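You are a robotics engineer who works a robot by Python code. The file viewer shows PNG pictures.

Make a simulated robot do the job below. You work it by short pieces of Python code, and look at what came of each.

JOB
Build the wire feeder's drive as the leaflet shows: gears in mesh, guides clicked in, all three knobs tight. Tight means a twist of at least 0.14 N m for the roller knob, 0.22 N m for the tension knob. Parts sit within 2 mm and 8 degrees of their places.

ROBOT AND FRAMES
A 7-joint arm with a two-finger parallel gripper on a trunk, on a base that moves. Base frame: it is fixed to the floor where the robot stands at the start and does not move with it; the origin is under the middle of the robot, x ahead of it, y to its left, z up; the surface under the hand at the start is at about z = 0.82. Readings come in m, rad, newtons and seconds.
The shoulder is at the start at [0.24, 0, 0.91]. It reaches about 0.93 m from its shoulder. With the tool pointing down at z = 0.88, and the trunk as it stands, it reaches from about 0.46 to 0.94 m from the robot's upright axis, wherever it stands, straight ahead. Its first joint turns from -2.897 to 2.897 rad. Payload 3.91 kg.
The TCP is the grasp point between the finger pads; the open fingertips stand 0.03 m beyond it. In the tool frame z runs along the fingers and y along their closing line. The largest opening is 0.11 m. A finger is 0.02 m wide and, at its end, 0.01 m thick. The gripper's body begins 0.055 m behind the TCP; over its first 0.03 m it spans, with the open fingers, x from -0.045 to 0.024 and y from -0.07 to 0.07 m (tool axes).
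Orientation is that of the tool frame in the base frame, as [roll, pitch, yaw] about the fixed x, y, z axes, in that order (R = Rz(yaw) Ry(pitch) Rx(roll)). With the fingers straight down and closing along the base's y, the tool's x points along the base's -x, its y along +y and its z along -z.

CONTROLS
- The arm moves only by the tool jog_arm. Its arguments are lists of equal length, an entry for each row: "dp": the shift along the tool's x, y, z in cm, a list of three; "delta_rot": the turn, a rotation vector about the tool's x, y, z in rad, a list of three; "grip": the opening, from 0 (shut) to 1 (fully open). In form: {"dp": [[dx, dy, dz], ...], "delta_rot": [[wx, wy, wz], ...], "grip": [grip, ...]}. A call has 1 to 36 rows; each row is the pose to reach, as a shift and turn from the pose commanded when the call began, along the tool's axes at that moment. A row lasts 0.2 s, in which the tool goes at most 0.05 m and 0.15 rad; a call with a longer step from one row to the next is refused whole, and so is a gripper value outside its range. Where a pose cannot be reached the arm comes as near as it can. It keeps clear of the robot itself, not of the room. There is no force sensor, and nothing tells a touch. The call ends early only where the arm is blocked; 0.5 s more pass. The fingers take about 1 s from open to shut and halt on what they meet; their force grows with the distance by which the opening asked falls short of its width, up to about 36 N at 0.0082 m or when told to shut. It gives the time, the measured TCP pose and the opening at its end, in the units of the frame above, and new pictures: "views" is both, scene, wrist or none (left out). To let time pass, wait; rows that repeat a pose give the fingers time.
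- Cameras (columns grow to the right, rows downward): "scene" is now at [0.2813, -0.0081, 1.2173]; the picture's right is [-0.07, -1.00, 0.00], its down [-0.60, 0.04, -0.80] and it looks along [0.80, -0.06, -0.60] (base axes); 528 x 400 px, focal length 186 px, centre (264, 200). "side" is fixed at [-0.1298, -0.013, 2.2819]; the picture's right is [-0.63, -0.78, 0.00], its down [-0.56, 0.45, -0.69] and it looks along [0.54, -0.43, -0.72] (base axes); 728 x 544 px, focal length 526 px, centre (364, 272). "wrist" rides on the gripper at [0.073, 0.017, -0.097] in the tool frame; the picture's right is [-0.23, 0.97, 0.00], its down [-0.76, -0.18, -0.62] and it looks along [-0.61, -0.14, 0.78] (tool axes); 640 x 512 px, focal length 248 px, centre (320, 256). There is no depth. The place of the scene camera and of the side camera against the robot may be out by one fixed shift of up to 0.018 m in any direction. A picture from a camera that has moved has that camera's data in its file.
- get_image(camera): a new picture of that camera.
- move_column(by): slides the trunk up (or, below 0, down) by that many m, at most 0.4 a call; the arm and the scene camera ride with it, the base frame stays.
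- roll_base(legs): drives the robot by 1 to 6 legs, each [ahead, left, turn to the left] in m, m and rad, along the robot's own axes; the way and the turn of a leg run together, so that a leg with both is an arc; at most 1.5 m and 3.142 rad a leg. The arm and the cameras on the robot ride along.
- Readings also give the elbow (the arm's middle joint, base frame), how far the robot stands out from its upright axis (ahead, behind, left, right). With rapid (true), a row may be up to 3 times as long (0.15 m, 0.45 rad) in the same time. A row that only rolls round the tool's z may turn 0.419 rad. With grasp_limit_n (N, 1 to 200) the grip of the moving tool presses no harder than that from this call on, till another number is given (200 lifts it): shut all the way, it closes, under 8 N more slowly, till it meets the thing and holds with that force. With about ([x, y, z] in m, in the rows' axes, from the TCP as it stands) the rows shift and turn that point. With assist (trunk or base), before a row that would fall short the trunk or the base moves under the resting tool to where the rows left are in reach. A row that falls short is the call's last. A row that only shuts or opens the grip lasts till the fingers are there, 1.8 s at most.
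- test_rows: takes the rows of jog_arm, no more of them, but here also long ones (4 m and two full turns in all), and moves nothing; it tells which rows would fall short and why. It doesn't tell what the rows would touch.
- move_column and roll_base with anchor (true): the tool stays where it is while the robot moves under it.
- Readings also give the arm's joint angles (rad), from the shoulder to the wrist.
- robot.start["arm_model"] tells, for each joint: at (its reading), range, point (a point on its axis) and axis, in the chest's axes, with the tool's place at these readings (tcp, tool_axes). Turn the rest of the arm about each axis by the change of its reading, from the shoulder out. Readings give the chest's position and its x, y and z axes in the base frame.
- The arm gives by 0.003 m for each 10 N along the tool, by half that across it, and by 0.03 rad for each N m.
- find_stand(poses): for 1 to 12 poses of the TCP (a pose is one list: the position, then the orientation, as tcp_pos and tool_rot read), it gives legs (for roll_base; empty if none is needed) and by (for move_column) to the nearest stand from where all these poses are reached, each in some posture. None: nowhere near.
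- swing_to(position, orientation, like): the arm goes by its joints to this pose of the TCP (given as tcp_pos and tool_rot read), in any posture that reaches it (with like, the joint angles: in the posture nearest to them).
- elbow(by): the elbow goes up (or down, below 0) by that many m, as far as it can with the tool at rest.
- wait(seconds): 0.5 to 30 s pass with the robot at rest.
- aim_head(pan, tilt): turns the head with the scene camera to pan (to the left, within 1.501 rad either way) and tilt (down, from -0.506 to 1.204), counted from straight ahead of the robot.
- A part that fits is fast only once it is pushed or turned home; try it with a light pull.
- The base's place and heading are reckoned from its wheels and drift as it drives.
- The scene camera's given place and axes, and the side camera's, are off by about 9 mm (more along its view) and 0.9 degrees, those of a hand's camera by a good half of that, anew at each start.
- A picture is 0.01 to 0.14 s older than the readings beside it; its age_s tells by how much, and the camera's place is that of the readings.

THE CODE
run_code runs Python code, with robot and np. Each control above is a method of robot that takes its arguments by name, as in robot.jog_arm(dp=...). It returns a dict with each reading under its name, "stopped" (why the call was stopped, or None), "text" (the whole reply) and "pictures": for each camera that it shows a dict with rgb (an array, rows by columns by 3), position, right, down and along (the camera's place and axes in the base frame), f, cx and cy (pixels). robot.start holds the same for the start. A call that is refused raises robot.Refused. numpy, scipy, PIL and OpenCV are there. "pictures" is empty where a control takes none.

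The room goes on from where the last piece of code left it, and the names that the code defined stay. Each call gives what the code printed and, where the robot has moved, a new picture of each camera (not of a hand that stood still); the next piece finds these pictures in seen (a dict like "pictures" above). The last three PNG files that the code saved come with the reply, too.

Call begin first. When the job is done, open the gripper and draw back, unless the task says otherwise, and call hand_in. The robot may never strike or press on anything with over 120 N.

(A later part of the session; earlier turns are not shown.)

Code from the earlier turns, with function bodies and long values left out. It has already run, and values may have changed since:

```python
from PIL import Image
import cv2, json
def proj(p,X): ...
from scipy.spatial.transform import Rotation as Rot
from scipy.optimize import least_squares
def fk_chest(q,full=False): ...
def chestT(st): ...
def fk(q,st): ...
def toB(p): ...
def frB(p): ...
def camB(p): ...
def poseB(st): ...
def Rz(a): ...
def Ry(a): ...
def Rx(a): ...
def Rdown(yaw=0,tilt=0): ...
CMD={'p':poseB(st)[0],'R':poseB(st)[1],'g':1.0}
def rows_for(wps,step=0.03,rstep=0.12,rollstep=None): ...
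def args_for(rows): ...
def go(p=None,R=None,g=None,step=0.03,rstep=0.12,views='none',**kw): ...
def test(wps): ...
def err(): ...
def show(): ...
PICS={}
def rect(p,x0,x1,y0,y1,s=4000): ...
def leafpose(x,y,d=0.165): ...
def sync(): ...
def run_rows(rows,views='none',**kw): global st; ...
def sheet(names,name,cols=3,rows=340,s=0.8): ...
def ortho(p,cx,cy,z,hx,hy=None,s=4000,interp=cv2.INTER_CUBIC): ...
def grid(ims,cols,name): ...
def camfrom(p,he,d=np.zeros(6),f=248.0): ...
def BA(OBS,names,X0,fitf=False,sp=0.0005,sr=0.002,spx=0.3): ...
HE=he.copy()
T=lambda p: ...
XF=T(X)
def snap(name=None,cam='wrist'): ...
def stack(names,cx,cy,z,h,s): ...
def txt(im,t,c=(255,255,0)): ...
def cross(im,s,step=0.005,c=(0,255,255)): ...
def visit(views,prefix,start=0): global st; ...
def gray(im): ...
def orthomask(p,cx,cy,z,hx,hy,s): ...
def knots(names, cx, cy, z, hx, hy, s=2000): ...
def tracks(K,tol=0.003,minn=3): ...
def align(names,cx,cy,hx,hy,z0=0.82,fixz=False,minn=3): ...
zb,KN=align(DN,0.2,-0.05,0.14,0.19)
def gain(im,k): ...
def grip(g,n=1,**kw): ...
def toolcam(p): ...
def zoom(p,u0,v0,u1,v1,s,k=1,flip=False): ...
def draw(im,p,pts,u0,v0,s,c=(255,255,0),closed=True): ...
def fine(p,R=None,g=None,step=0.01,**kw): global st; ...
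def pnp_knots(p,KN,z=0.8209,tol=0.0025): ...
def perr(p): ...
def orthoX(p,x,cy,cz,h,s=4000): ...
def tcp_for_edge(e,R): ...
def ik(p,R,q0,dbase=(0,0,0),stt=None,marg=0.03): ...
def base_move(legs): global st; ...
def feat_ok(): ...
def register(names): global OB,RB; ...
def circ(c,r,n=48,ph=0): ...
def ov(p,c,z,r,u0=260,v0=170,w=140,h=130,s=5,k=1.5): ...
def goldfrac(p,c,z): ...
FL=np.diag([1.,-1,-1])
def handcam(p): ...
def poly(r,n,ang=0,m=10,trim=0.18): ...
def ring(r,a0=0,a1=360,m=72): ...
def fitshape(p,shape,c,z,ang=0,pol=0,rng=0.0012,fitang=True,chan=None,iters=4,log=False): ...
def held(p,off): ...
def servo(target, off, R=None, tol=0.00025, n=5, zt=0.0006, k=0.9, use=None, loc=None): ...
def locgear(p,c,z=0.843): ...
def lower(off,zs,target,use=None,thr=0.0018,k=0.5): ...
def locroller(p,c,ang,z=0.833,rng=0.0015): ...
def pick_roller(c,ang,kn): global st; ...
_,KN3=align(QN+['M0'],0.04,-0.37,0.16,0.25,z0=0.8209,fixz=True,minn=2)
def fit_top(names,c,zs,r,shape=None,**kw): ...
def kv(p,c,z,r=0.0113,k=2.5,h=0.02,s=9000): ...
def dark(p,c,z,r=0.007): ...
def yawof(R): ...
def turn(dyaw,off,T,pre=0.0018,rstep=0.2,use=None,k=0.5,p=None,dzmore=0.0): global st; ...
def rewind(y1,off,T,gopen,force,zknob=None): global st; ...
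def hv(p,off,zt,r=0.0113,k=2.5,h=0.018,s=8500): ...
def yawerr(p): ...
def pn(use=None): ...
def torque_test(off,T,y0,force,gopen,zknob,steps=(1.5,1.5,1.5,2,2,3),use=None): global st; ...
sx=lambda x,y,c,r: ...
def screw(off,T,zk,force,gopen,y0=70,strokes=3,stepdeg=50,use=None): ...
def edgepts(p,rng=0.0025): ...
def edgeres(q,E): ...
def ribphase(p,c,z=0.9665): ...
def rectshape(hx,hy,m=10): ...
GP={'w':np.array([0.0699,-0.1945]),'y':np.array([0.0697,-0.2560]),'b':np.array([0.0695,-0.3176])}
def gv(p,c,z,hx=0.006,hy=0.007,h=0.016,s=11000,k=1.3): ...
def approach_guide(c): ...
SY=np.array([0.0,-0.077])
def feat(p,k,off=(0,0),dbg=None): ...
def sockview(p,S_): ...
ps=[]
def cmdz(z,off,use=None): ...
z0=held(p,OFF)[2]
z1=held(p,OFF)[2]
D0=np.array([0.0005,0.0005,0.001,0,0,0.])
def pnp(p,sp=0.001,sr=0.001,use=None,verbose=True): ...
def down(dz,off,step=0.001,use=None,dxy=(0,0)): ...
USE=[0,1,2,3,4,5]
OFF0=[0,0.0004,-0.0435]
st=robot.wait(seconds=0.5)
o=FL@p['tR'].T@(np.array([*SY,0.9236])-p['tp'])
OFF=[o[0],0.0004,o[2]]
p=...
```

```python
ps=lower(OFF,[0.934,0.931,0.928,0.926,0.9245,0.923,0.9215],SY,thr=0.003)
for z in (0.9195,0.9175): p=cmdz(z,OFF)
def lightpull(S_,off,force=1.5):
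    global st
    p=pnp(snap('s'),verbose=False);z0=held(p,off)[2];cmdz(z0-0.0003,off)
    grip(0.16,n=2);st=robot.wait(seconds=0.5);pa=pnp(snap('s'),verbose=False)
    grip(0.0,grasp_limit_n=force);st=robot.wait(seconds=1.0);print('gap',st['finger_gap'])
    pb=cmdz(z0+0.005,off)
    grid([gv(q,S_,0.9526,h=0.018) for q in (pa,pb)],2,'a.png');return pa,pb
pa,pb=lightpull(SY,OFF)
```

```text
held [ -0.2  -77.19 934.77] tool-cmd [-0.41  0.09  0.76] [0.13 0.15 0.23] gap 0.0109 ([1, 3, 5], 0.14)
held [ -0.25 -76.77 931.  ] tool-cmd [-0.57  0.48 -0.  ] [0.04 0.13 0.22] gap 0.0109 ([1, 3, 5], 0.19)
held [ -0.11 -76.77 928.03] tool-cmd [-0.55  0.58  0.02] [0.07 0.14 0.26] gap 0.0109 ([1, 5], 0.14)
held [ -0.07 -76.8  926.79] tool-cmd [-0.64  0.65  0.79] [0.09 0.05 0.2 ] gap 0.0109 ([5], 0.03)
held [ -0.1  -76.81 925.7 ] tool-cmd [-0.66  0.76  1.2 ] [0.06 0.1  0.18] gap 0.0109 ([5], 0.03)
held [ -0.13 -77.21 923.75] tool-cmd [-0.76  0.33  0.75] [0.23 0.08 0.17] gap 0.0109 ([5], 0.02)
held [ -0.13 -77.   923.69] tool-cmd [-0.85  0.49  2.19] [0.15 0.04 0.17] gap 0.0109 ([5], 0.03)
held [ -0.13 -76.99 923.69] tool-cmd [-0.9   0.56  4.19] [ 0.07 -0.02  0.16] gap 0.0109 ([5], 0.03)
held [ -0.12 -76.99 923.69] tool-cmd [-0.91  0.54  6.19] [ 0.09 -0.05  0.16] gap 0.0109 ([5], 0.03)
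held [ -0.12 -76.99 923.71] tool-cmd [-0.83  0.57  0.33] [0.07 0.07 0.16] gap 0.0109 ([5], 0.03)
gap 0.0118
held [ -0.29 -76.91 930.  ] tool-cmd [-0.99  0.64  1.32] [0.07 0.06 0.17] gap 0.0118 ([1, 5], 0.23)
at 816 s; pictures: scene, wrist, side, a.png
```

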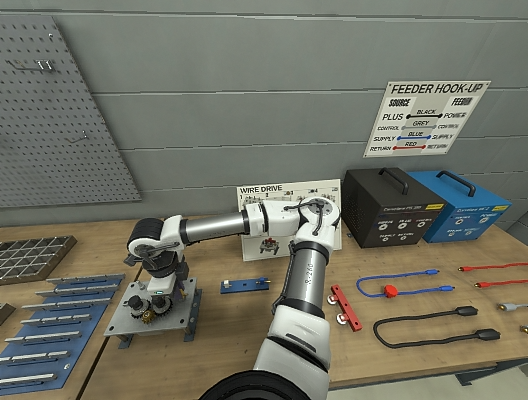

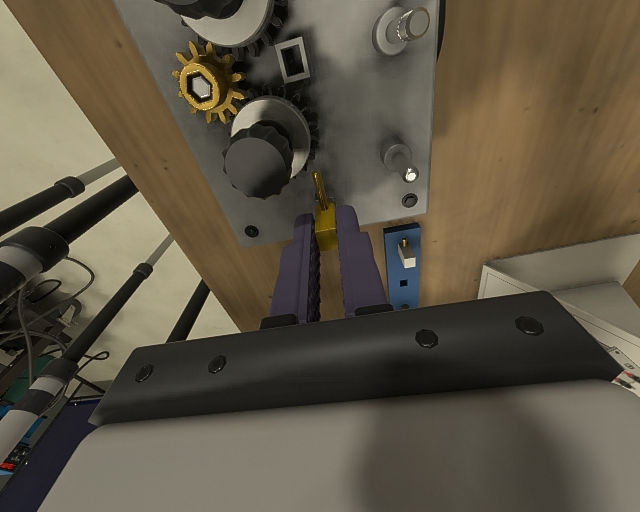

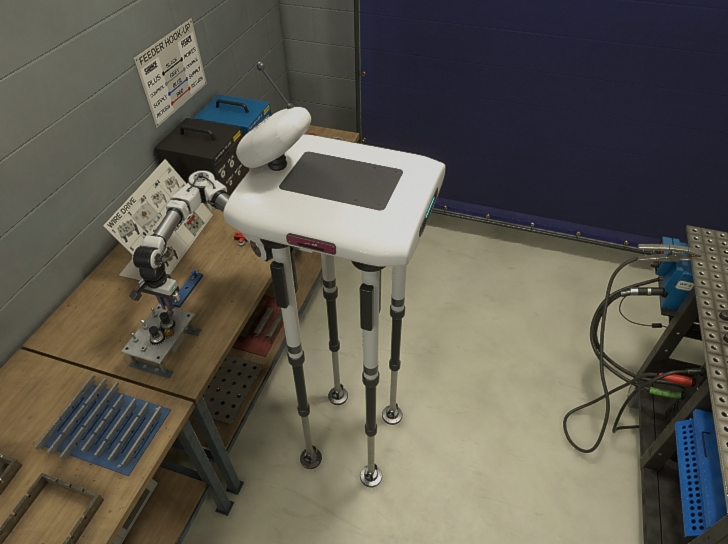

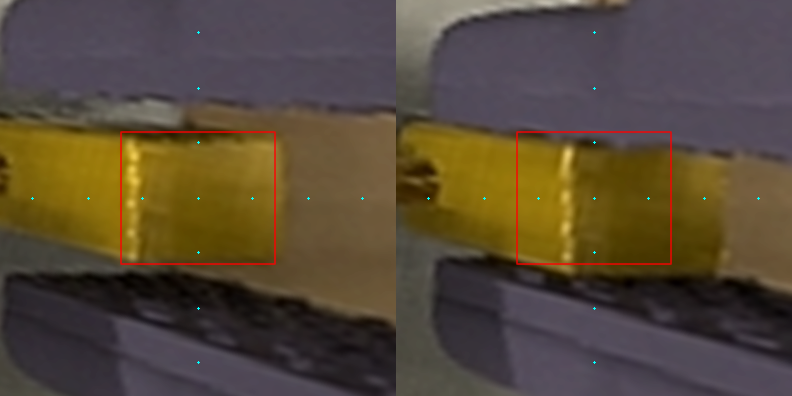

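```python
grip(0.0,grasp_limit_n=200);st=robot.wait(seconds=0.5)
p=cmdz(0.937,OFF);CMD['p']=p['tp'].copy()
def wiggle(off,amp=0.0011):
    out=[]
    for d in ((0,amp),(0,-2*amp),(0,amp),(amp,0),(-2*amp,0),(amp,0)):
        p=down(0,off,dxy=d);out.append(held(p,off))
    print('  play mm',(np.ptp(np.array(out),axis=0)*1000).round(2));return p
ps=lower(OFF,[0.934,0.931,0.928,0.926],SY,thr=0.003)
p=wiggle(OFF)
ps=lower(OFF,[0.924,0.9225],SY,thr=0.003,k=0)
for z in (0.9205,0.9185): p=cmdz(z,OFF)
z0=held(p,OFF)[2];p=cmdz(z0,OFF);print('wiggle after press');p=wiggle(OFF)
```

```text
held [ -0.2  -77.51 937.01] tool-cmd [-0.87  0.06  0.01] [0.04 0.11 0.18] gap 0.011 ([1, 3, 5], 0.17)
held [  0.32 -77.12 934.  ] tool-cmd [0.37 0.13 0.  ] [0.06 0.04 0.23] gap 0.011 ([1, 3, 5], 0.19)
held [  0.14 -76.79 930.91] tool-cmd [ 0.42  0.42 -0.09] [0.02 0.13 0.24] gap 0.011 ([1, 5], 0.18)
held [  0.12 -76.8  928.65] tool-cmd [0.48 0.41 0.65] [0.16 0.14 0.19] gap 0.011 ([1, 5], 0.16)
held [  0.17 -76.78 926.58] tool-cmd [0.63 0.6  0.58] [0.07 0.21 0.24] gap 0.011 ([1, 5], 0.12)
held [  0.17 -76.71 926.58] tool-cmd [ 0.63 -0.28  0.57] [-0.13  0.2   0.21] gap 0.011 ([1, 5], 0.14)
held [  0.13 -77.19 926.58] tool-cmd [0.53 1.26 0.58] [0.11 0.13 0.25] gap 0.011 ([1, 5], 0.17)
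held [  0.11 -77.18 926.69] tool-cmd [0.5  0.26 0.69] [-0.    0.12  0.22] gap 0.011 ([5], 0.04)
held [  0.28 -76.74 926.52] tool-cmd [-0.27  0.72  0.52] [-0.03  0.31  0.29] gap 0.011 ([1, 5], 0.16)
held [ -0.35 -76.78 926.71] tool-cmd [0.9  0.63 0.71] [ 0.03 -0.2   0.2 ] gap 0.011 ([5], 0.04)
held [ -0.27 -76.75 926.71] tool-cmd [0.03 0.58 0.72] [ 0.14 -0.01  0.2 ] gap 0.011 ([5], 0.02)
  play mm [0.64 0.48 0.2 ]
held [ -0.23 -76.82 924.6 ] tool-cmd [0.17 0.66 0.6 ] [-0.06  0.12  0.23] gap 0.011 ([5], 0.03)
held [ -0.03 -76.99 924.28] tool-cmd [0.32 0.51 1.78] [-0.08  0.06  0.23] gap 0.011 ([5], 0.03)
held [ -0.03 -76.98 924.31] tool-cmd [0.29 0.49 3.82] [-0.04  0.02  0.23] gap 0.011 ([5], 0.03)
held [ -0.03 -76.98 924.29] tool-cmd [0.26 0.48 5.79] [-0.03 -0.01  0.23] gap 0.011 ([5], 0.03)
held [ -0.04 -76.99 924.28] tool-cmd [ 0.36  0.48 -0.01] [-0.06  0.13  0.23] gap 0.011 ([5], 0.03)
wiggle after press
held [ -0.04 -76.99 924.3 ] tool-cmd [ 0.35 -0.55  0.  ] [-0.14  0.11  0.22] gap 0.011 ([5], 0.03)
held [ -0.05 -76.96 924.31] tool-cmd [0.33 1.55 0.02] [0.04 0.1  0.23] gap 0.011 ([5], 0.03)
held [ -0.05 -76.98 924.3 ] tool-cmd [0.35 0.49 0.  ] [-0.04  0.13  0.23] gap 0.011 ([5], 0.03)
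held [ -0.05 -76.98 924.28] tool-cmd [-0.7   0.49 -0.01] [-0.06  0.18  0.24] gap 0.011 ([5], 0.03)
held [ -0.05 -76.99 924.31] tool-cmd [1.37 0.49 0.02] [-0.07  0.01  0.22] gap 0.011 ([5], 0.03)
held [ -0.04 -76.99 924.29] tool-cmd [0.35 0.5  0.  ] [-0.07  0.12  0.24] gap 0.011 ([5], 0.04)
  play mm [0.01 0.03 0.03]
at 846 s; pictures: scene, wrist, side
```

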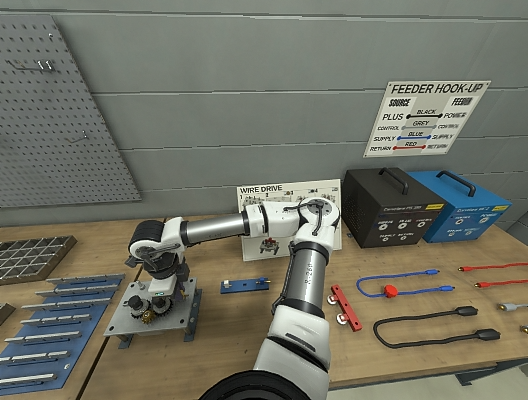

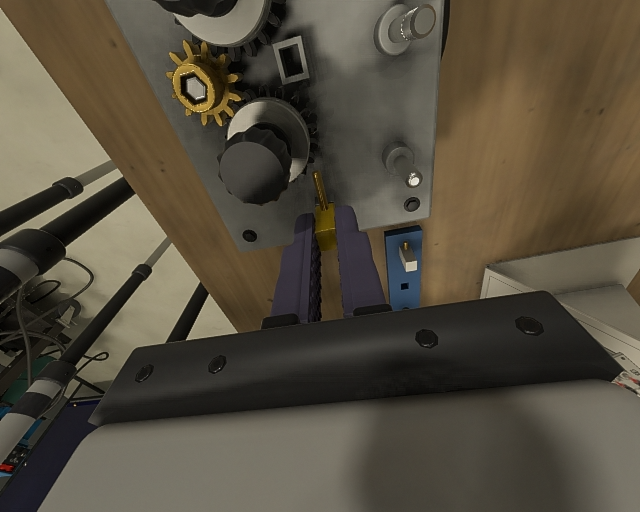

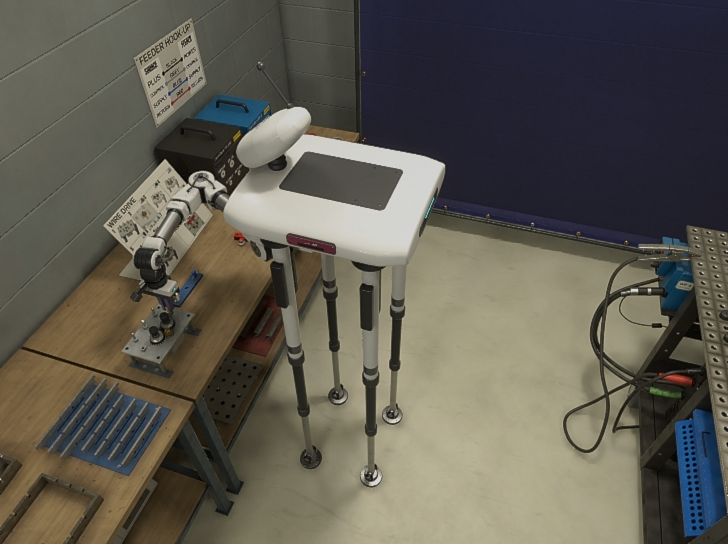

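```python
def release_guide(off):
    global st
    p=pnp(snap('s'),verbose=False);e=held(p,off)-(CMD['p']+CMD['R']@FL@np.array(off))
    fine(CMD['p']+[0.6*e[0],0.6*e[1],e[2]-0.0012],step=0.001)
    grip(0.17,n=2);st=robot.wait(seconds=0.5);go(CMD['p']+[0,0,0.025],step=0.004);fine(CMD['p']+[0,0,0.035]);p=pnp(snap('a'));perr(p);CMD['p']=p['tp'].copy();return p
py=release_guide(OFF)
go([0.065,-0.19,1.03],Rdown(-90.2),0.24)
p0=approach_guide(GP['w']);col=ortho(p0,*GP['w'],0.862,0.004,s=2000).mean((0,1));print(col)
if col[0]>col[2] and col[0]<1.5*col[2]:
    fine([*GP['w'],0.877],step=0.003);p1=pnp_knots(snap('a1'),KN3);perr(p1)
    grid([gv(py,SY,0.9526)]+[gv(q,GP['w'],0.862,k=1) for q in (p0,p1)],3,'a.png')
```

```text
feat [1, 3, 5] edge [22 28  0] rms 0.09 d [ 0.76  0.89 -0.01]
tool [-0.0002 -0.0769  1.0252] minus cmd mm [-0.46  0.1  -0.96] deg [0.07 0.06 0.23]
knots 2 d [ 1.07 -0.72 -0.49]
tool [ 0.0702 -0.1963  0.898 ] minus cmd mm [ 0.29 -1.76  0.98] deg [-0.07  0.16 -0.06]
[100.5273  95.4141  81.4258]
knots 1 d [ 0.5  -0.91  0.47]
tool [ 0.0702 -0.1935  0.8771] minus cmd mm [0.28 0.99 0.12] deg [-0.03 -0.06  0.01]
at 860 s; pictures: scene, wrist, side, a.png
```

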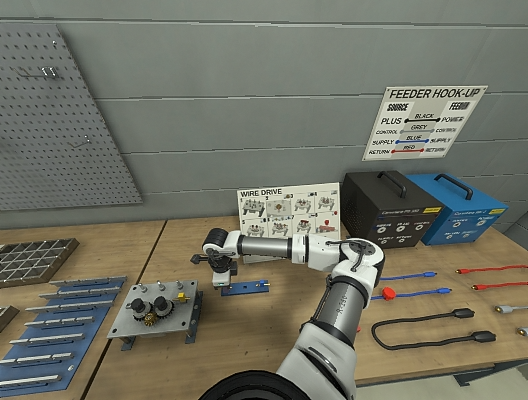

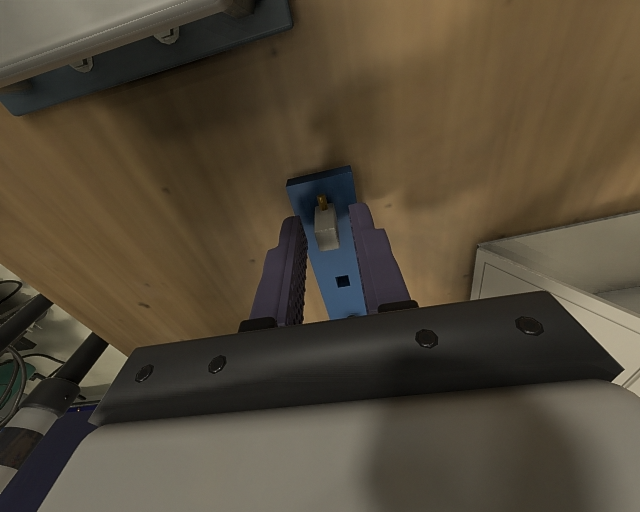

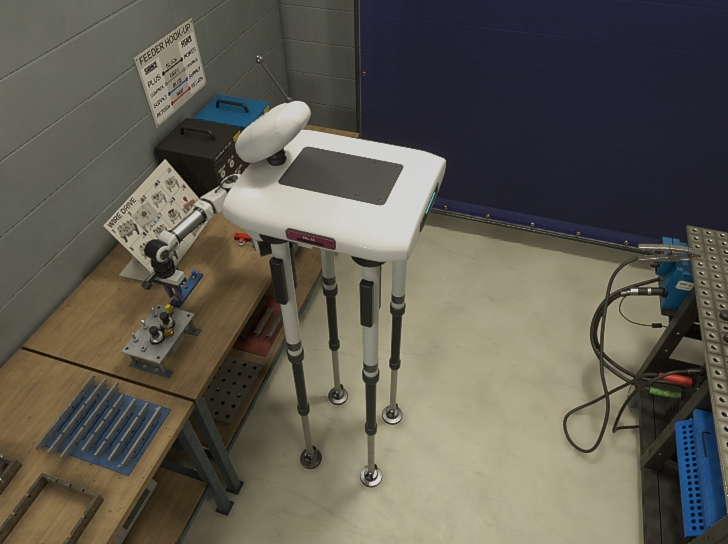

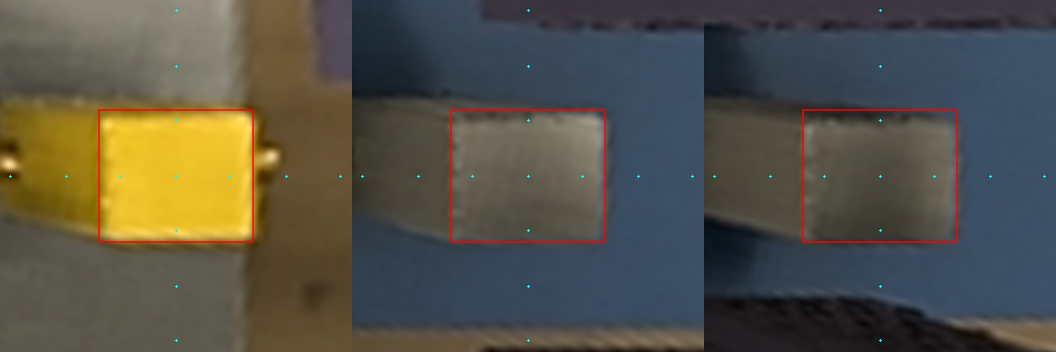

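```python
grip(0.0);st=robot.wait(seconds=0.5);show();p1=pnp_knots(snap('a1'),np.vstack([KN3,KN]));perr(p1);ztop=p1['tp'][2]-0.862;print(ztop)
go(CMD['p']+[0,0,0.02],step=0.002);SW=np.array([0.,0.])
go([*GP['w'],1.045],step=0.02);go([*SW,1.045],Rdown(-90));fine([*SW,1.02],step=0.01)
p=pnp(snap('a'));perr(p);CMD['p']=p['tp'].copy()
grid([gv(handcam(q),[0,0],z,0.007,0.006,h=0.016,s=12000) for q,zz in ((PICS['gy1'],0.0145),(p,ztop)) for z in (-zz,-zz-0.023,-zz-0.029)],3,'a.png')
```

```text
t 861.4 p [ 0.0709 -0.1918  0.8757] err mm [ 1.   2.7 -1.3] deg [-0.06  0.03  0.01] gap 0.0107 q [0.843, 1.447, -1.759, 2.166, -1.777, 1.487, -0.246]
knots 1 d [ 0.48 -0.96  0.48]
tool [ 0.0702 -0.1936  0.8771] minus cmd mm [0.25 0.94 0.12] deg [-0.03 -0.06  0.01]
0.01512290746943612
feat [2, 4, 5] edge [ 4 39 12] rms 0.11 d [ 1.28 -0.02  0.18]
tool [-0.0002  0.0014  1.0198] minus cmd mm [-0.21  1.38 -0.24] deg [-0.15  0.19  0.17]
at 869 s; pictures: scene, wrist, side, a.png
```

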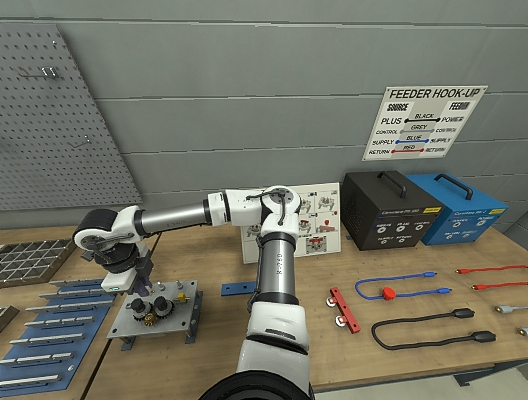

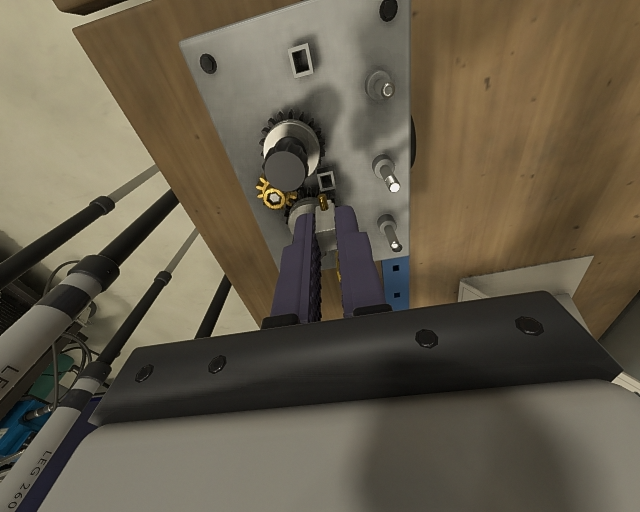

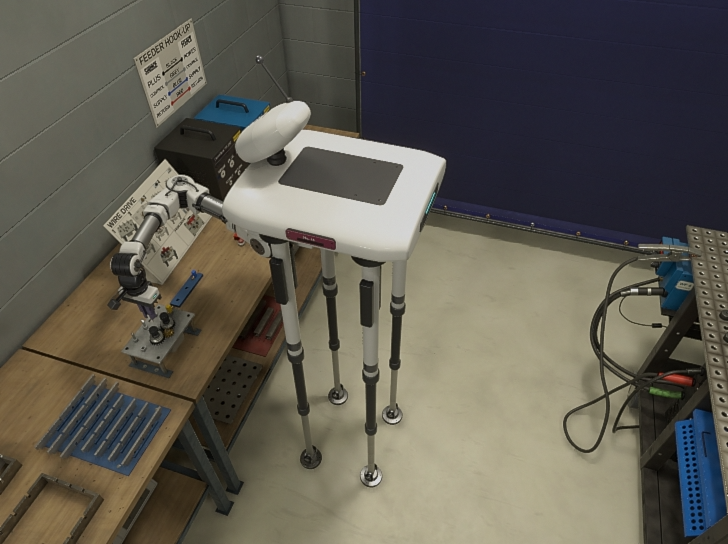

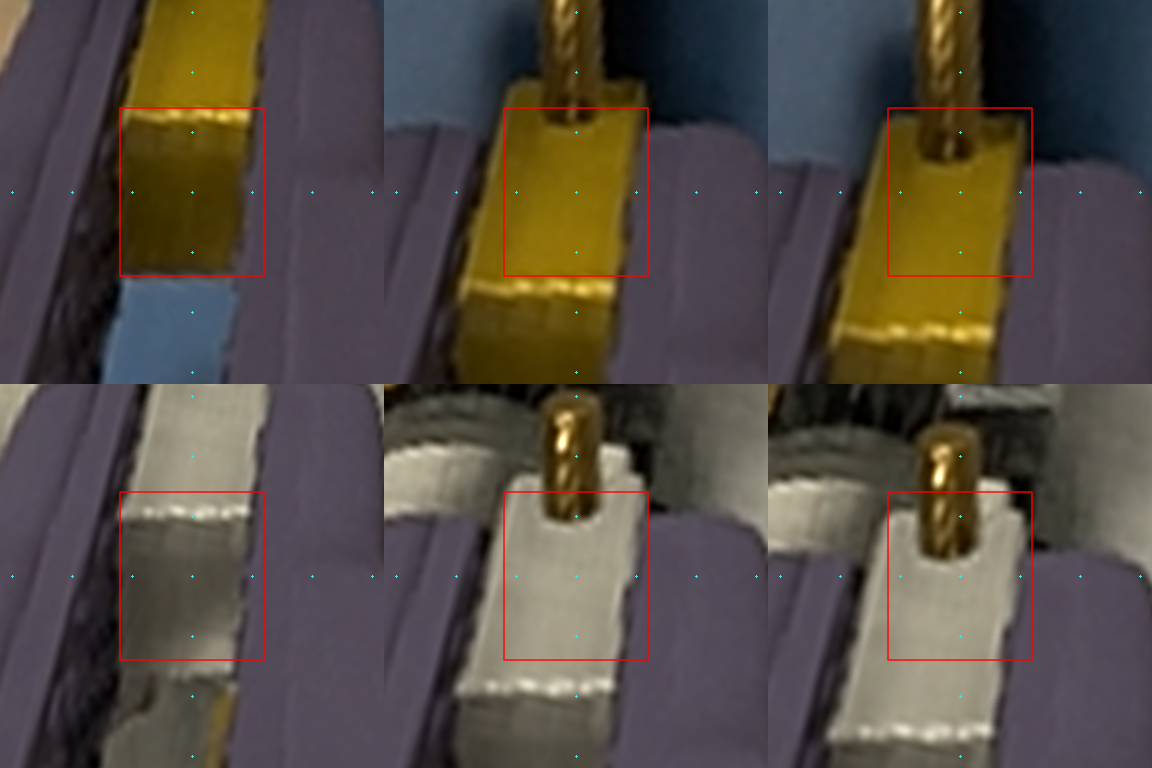

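```python
OFF=[-0.00056,0.0004,-(ztop+0.029)];USE=[0,1,2,3,4]
def insert_guide(S_,off):
    fine([*S_,0.96-off[2]],step=0.005);p=servo([*S_,0.955],off,tol=0.0007,n=3,k=0.7)
    p=servo([*S_,0.9376],off,tol=0.0004,n=4,k=0.7);ps=[p]
    ps+=lower(off,[0.934,0.931,0.928,0.926,0.924,0.9225],S_,thr=0.0025)
    grid([cv2.resize(sockview(q,S_),None,fx=0.62,fy=0.62,interpolation=cv2.INTER_AREA) for q in ps],4,'a.png')
    if held(ps[-1],off)[2]>0.9255: print('not in');return False
    for z in (0.9205,0.9185): p=cmdz(z,off)
    z0=held(p,off)[2];p=cmdz(z0,off);print('wiggle after press');wiggle(off,0.001);return True
ok=insert_guide(SW,OFF)
```

```text
servo [-0.46  0.47  0.71] tilt [-0.17  0.03  0.14]
servo [ 0.49 -0.71  0.52] tilt [-0.12  0.13  0.15]
servo [ 0.64  0.36 -0.4 ] tilt [-0.16  0.13  0.16]
servo [0.28 0.22 0.62] tilt [-0.16  0.05  0.18]
servo [0.25 0.2  0.56] tilt [-0.16  0.05  0.18]
held [ -0.45  -0.07 934.98] tool-cmd [-0.07  0.32  0.97] [-0.18  0.07  0.15] gap 0.0107 ([2, 4], 0.17)
held [  0.54  -0.2  931.76] tool-cmd [0.72 0.07 0.75] [-0.08  0.11  0.14] gap 0.0107 ([2, 4], 0.18)
held [ -0.14  -0.23 928.98] tool-cmd [0.42 0.04 0.97] [-0.21  0.24  0.  ] gap 0.0107 ([1, 2, 4], 0.47)
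held [ -0.18  -0.25 926.35] tool-cmd [ 0.2  -0.11  0.35] [-0.19  0.1   0.03] gap 0.0107 ([1, 2, 4], 0.43)
held [  0.01  -0.23 924.4 ] tool-cmd [ 0.32 -0.24  0.39] [-0.16  0.12  0.14] gap 0.0107 ([2, 4], 0.17)
held [ -0.39  -0.21 923.27] tool-cmd [-0.04 -0.32  0.76] [-0.18  0.17  0.1 ] gap 0.0107 ([2, 4], 0.16)
held [ -0.45  -0.06 922.67] tool-cmd [-0.14 -0.16  2.16] [-0.18  0.12  0.02] gap 0.0107 ([1, 2, 4], 0.44)
held [ -0.5   -0.03 922.68] tool-cmd [-0.26 -0.15  4.17] [-0.17  0.03 -0.  ] gap 0.0107 ([1, 2, 4], 0.4)
held [ -0.23  -0.06 923.14] tool-cmd [ 0.05 -0.15  0.46] [-0.2   0.09  0.08] gap 0.0107 ([2, 4], 0.11)
wiggle after press
held [ -0.21  -0.06 923.3 ] tool-cmd [ 0.03 -1.07  0.62] [-0.31  0.02  0.09] gap 0.0107 ([2, 4], 0.14)
held [ -0.16  -0.06 923.34] tool-cmd [0.05 0.76 0.66] [-0.08 -0.01  0.12] gap 0.0107 ([2, 4], 0.17)
held [ -0.15  -0.05 923.35] tool-cmd [ 0.05 -0.24  0.67] [-0.08 -0.01  0.13] gap 0.0107 ([2, 4], 0.16)
held [ -0.43  -0.06 922.85] tool-cmd [-1.12 -0.22  0.17] [-0.12  0.12  0.03] gap 0.0107 ([1, 2, 4], 0.39)
held [ -0.46  -0.07 922.8 ] tool-cmd [ 0.72 -0.23  0.12] [-0.11 -0.05 -0.  ] gap 0.0107 ([1, 2, 4], 0.39)
held [ -0.19  -0.05 923.33] tool-cmd [ 0.01 -0.24  0.65] [-0.08 -0.02  0.14] gap 0.0107 ([2, 4], 0.17)
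  play mm [0.3  0.01 0.56]
at 894 s; pictures: scene, wrist, side, a.png
```

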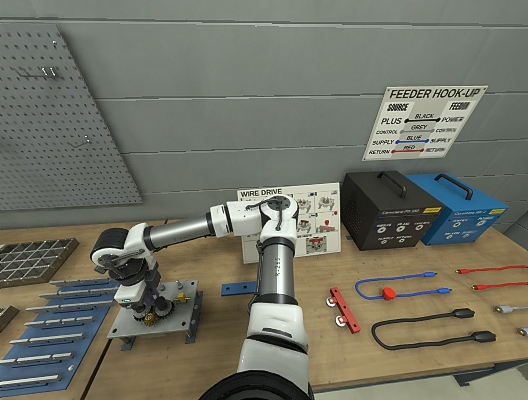

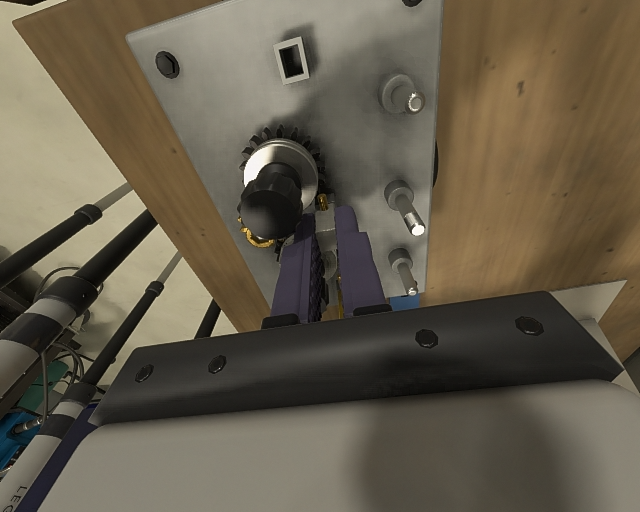

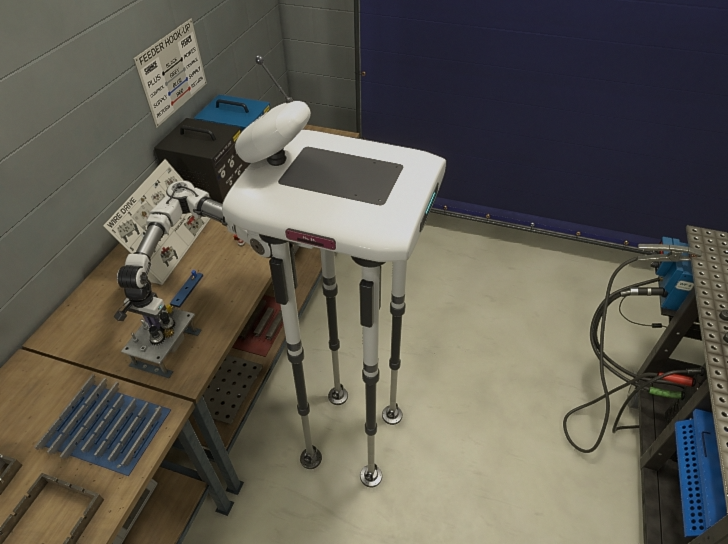

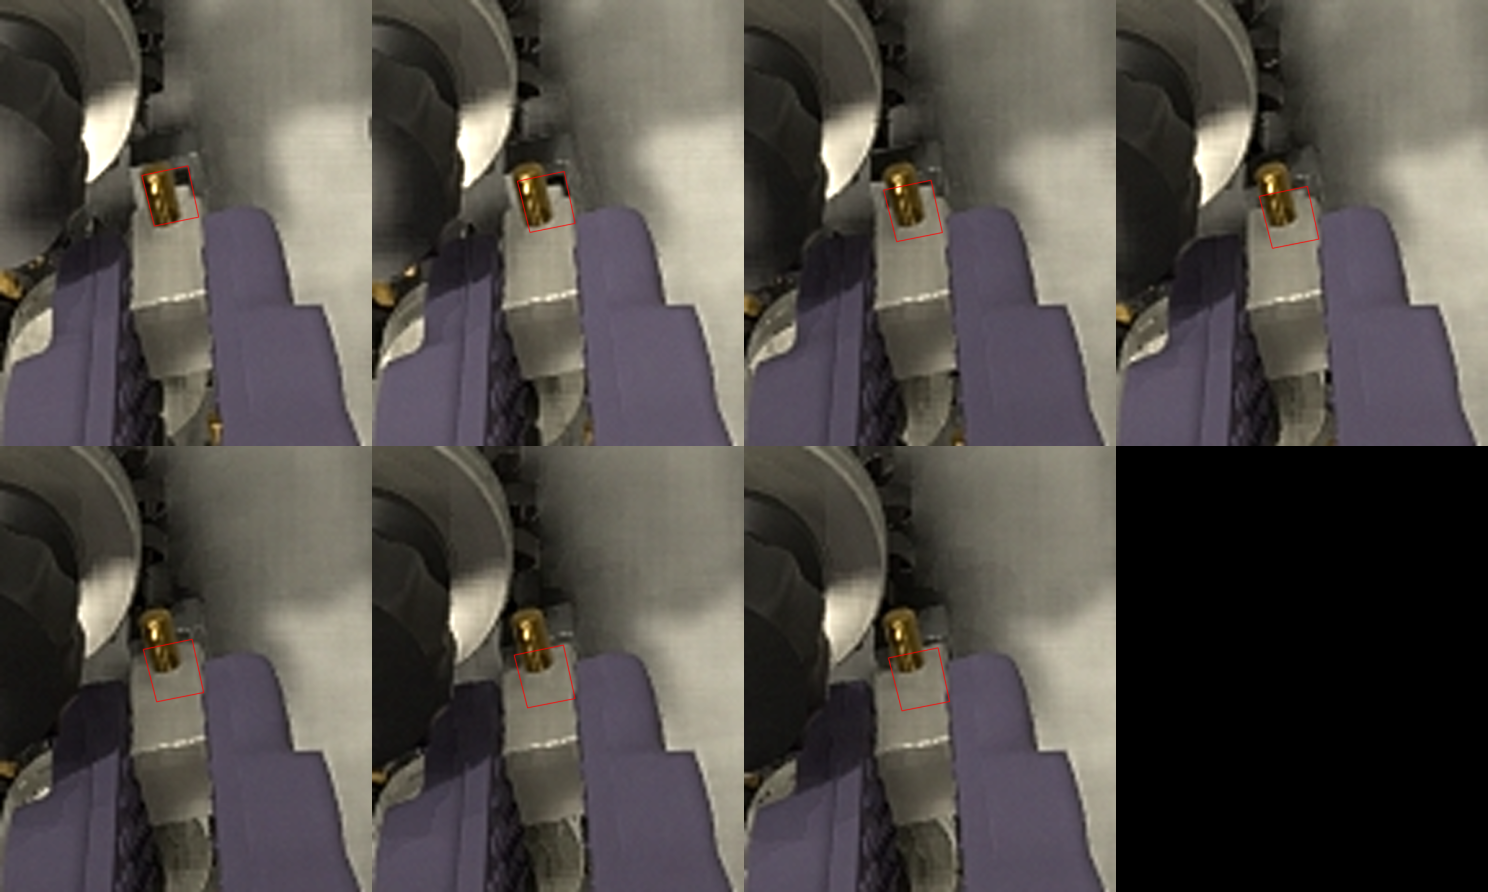

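```python
USE=[0,2,3,4]
import inspect
release_guide(OFF)
p=snap('wrel')
print(p['tp'])
```

```text
feat [2, 4] edge [ 4 35 12] rms 0.11 d [ 0.16  1.38 -0.35]
tool [0.0007 0.0006 1.0275] minus cmd mm [0.43 0.02 1.2 ] deg [-0.16  0.06  0.21]
[ 0.0005 -0.0007  1.0279]
at 900 s; pictures: scene, wrist, side
```

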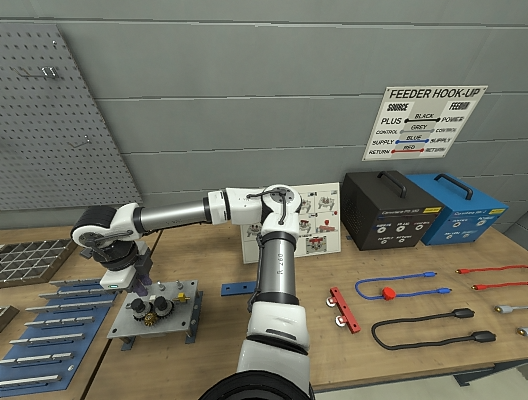

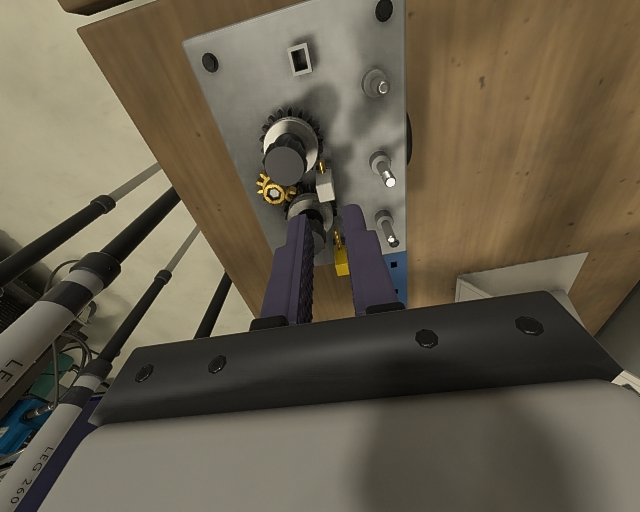

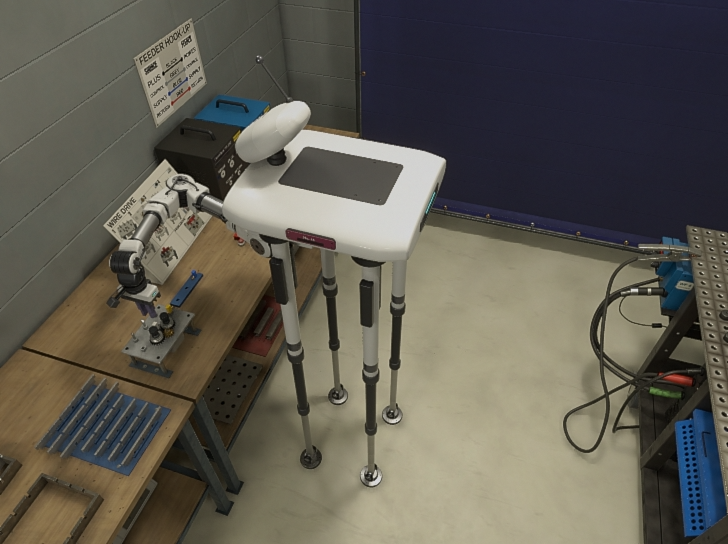

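```python
go([0.0,0.0,1.045],Rdown(-90.2),0.24)
go([0.04,-0.22,1.045],Rdown(-90.2),0.24)
go([GP['b'][0],GP['b'][1],1.03],Rdown(-90.2),0.24)
p0=approach_guide(GP['b'])
print(type(p0), p0['tp'] if isinstance(p0,dict) else p0)
```

```text
knots 6 d [ 0.92 -0.24  1.27]
tool [ 0.0698 -0.3183  0.897 ] minus cmd mm [ 0.34 -0.67  0.05] deg [-0.15  0.12 -0.1 ]
<class 'dict'> [ 0.0698 -0.3183  0.897 ]
at 907 s; pictures: scene, wrist, side
```

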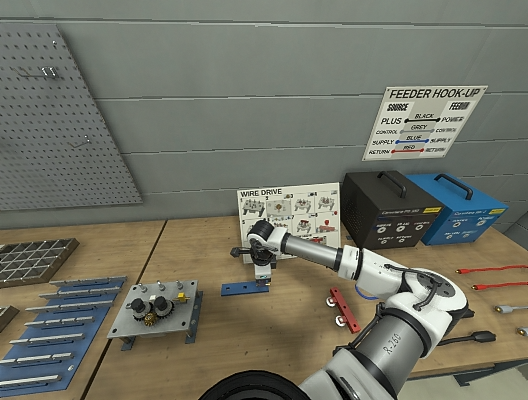

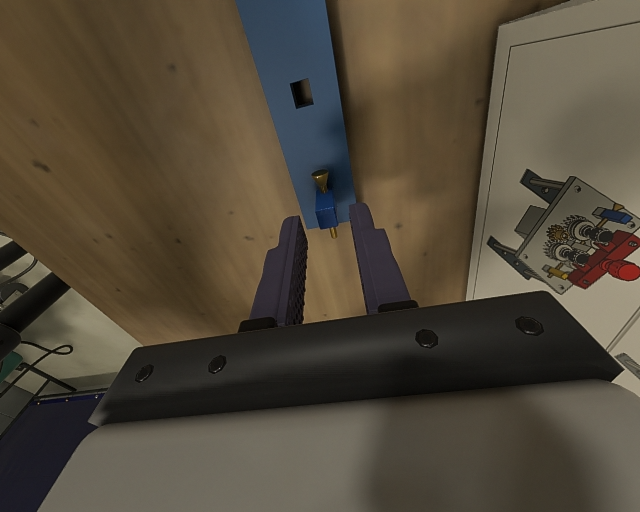

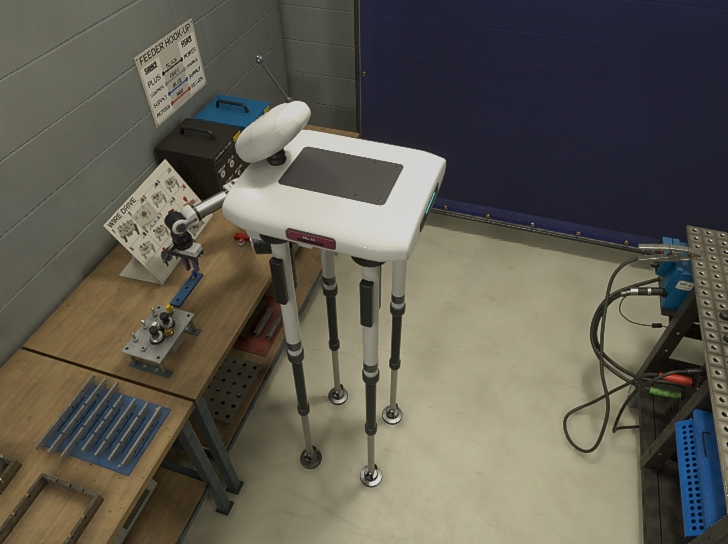

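```python
fine([*GP['b'],0.877],step=0.003)
r=grip(0.0)
p1=snap('gb0'); p1=pnp_knots(p1,KN3) or p1
print(p1['tp'], r['opening'] if isinstance(r,dict) and 'opening' in r else None)
ztop=p1['tp'][2]-0.862
print('ztop',ztop)
fine([*GP['b'],0.897],step=0.003)
go([*GP['b'],0.95],step=0.015)
p2=snap('gb1')
a=gv(handcam(PICS['gy1']),[0,0],-0.0145,0.007,0.006,h=0.016,s=12000)
b=gv(handcam(p2),[0,0],-ztop,0.007,0.006,h=0.016,s=12000)
print(type(a))
from PIL import Image
A=np.array(a);B=np.array(b)
Image.fromarray(np.hstack([A,B]).astype(np.uint8)).resize((2*2*A.shape[1],2*A.shape[0])).save('cmp.png')
```

```text
knots 4 d [ 0.85 -0.75  1.09]
[ 0.0688 -0.3175  0.8769] None
ztop 0.014857834088049637
<class 'numpy.ndarray'>
at 914 s; pictures: scene, wrist, side, cmp.png
```

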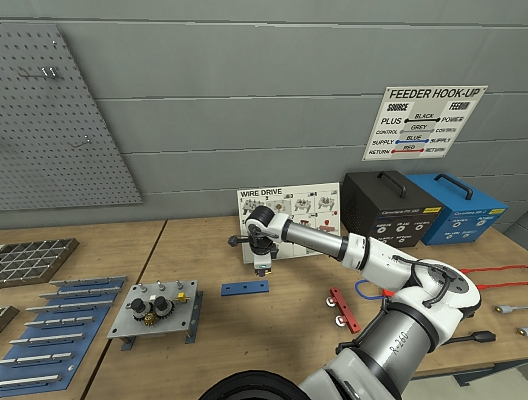

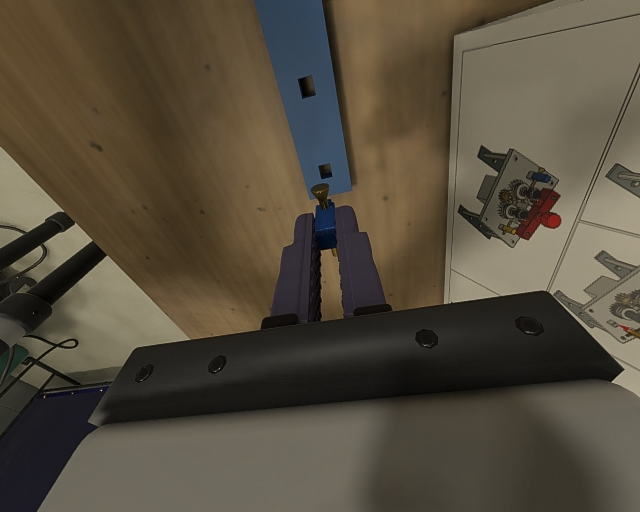

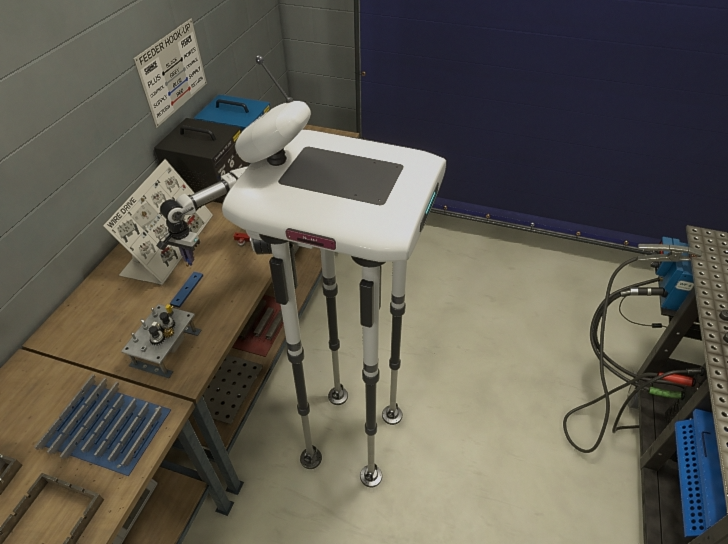

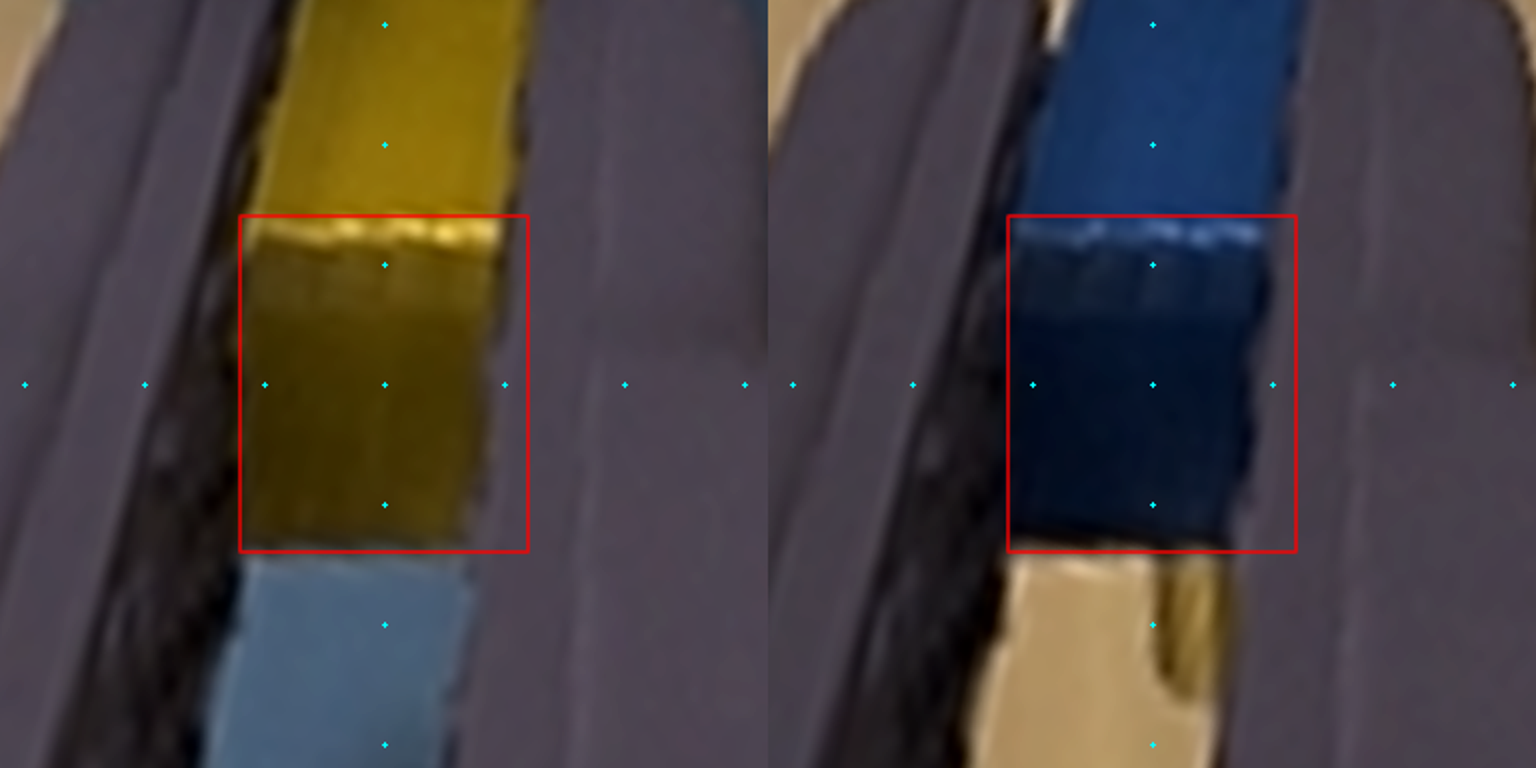

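```python
OFF=np.array([0.00044,0.0004,-(ztop+0.029)])
go([*GP['b'],1.045],step=0.02)
go([0.04,-0.2,1.048])
go([0.0,0.077,1.048])
fine([0.0,0.077,1.0],step=0.012)
USE=[0,1,2,3,4]
p=snap('gb2'); p=pnp(p) or p
print(p['tp'], held(p,OFF))
import dis
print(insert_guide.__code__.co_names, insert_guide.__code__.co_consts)
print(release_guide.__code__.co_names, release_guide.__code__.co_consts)
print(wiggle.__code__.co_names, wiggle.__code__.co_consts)
```

```text
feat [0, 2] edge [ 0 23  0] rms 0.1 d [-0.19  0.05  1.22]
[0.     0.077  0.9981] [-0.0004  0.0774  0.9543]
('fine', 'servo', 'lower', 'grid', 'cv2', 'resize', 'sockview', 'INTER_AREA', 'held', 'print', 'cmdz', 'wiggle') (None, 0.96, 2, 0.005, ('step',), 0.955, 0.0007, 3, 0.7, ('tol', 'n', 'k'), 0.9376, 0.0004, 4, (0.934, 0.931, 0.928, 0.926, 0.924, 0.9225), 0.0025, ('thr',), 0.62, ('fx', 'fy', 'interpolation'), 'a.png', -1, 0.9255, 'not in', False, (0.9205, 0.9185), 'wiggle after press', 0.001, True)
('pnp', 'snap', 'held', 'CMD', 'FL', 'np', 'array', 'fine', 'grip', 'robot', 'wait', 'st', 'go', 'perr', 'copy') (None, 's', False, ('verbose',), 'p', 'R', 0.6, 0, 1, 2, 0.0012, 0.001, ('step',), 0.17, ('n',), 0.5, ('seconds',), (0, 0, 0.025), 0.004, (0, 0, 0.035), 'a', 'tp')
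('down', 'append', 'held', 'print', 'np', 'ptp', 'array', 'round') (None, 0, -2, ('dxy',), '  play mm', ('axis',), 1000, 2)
at 922 s; pictures: scene, wrist, side
```

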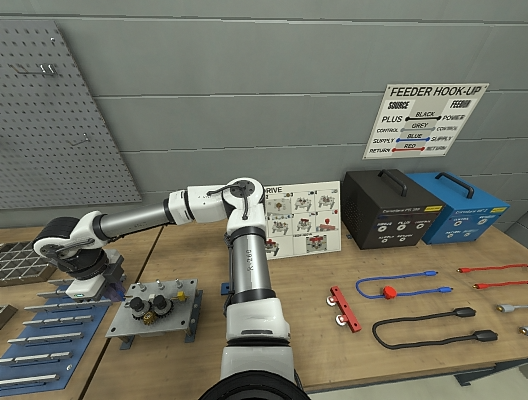

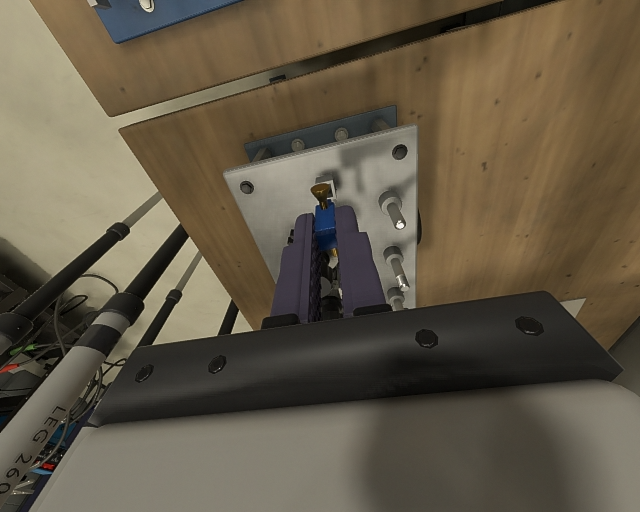

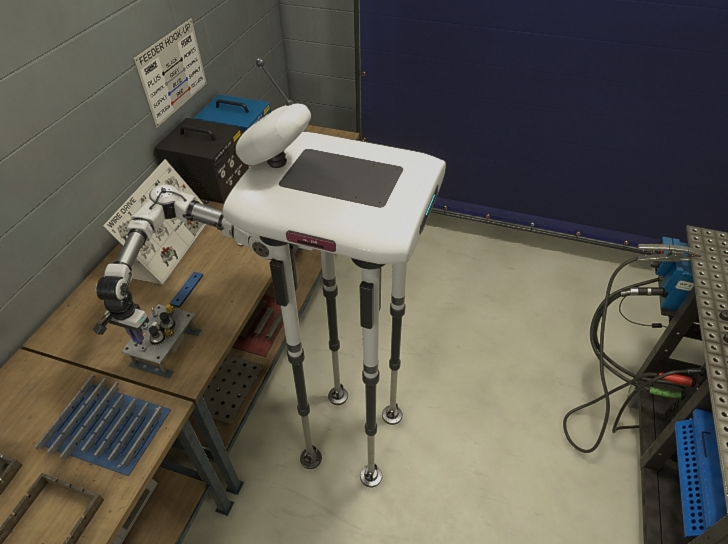

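```python
USE=[0,2]
ok=insert_guide(np.array([0,0.077]),OFF)
print(ok)
```

```text
servo [-0.55 -0.53 -1.26] tilt [-0.25 -0.02 -0.06]
servo [ 0.61 -0.7  -0.26] tilt [-0.2   0.06 -0.13]
servo [-0.25  0.4  -0.44] tilt [-0.23  0.14 -0.11]
servo [-0.58 -0.48 -1.2 ] tilt [-0.12  0.04 -0.12]
servo [-0.49  0.6  -0.16] tilt [-0.24  0.02 -0.06]
servo [-0.5   0.56 -0.18] tilt [-0.24  0.03 -0.05]
servo [ 0.4  -0.56 -0.26] tilt [-0.2   0.05 -0.1 ]
held [  0.69  76.51 932.13] tool-cmd [-0.19 -0.14 -1.87] [-0.22  0.02 -0.11] gap 0.0108 ([0, 2], 0.04)
held [  0.44  76.71 931.41] tool-cmd [-0.15 -0.31  0.41] [-0.05 -0.05 -0.06] gap 0.0108 ([0, 2], 0.07)
held [  0.01  77.27 926.86] tool-cmd [-0.3   0.2  -1.13] [-0.17  0.02 -0.09] gap 0.0108 ([0, 2], 0.06)
held [  0.04  77.29 925.02] tool-cmd [-0.29  0.38 -0.98] [-0.21  0.01 -0.05] gap 0.0108 ([0, 2], 0.07)
held [ -0.1   77.44 923.28] tool-cmd [-0.27  0.62 -0.72] [-0.13  0.19 -0.1 ] gap 0.0108 ([0, 2], 0.08)
held [ -0.08  77.45 923.29] tool-cmd [-0.31  0.79  0.79] [-0.06  0.17 -0.09] gap 0.0108 ([0, 2], 0.08)
held [ -0.1   77.44 923.25] tool-cmd [-0.34  0.78  2.75] [-0.06  0.15 -0.08] gap 0.0108 ([0, 2], 0.08)
held [ -0.08  77.45 923.26] tool-cmd [-0.35  0.78  4.76] [-0.04  0.13 -0.09] gap 0.0108 ([0, 2], 0.09)
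held [ -0.07  77.45 923.29] tool-cmd [-0.3   0.79  0.03] [-0.06  0.17 -0.07] gap 0.0108 ([0, 2], 0.08)
wiggle after press
held [ -0.07  77.47 923.3 ] tool-cmd [-0.28 -0.14  0.04] [-0.12  0.2  -0.07] gap 0.0108 ([0, 2], 0.07)
held [ -0.1   77.43 923.29] tool-cmd [-0.38  1.73  0.03] [ 0.    0.11 -0.08] gap 0.0108 ([0, 2], 0.07)
held [ -0.11  77.44 923.29] tool-cmd [-0.37  0.77  0.03] [-0.03  0.13 -0.08] gap 0.0108 ([0, 2], 0.07)
held [ -0.14  77.47 923.32] tool-cmd [-1.38  0.83  0.05] [-0.08  0.15 -0.05] gap 0.0108 ([0, 2], 0.07)
held [ -0.14  77.47 923.27] tool-cmd [0.51 0.79 0.01] [-0.03  0.01 -0.12] gap 0.0108 ([0, 2], 0.06)
held [ -0.12  77.45 923.24] tool-cmd [-0.44  0.76 -0.02] [-0.02  0.05 -0.11] gap 0.0108 ([0, 2], 0.06)
  play mm [0.06 0.04 0.07]
True
at 949 s; pictures: scene, wrist, side, a.png
```

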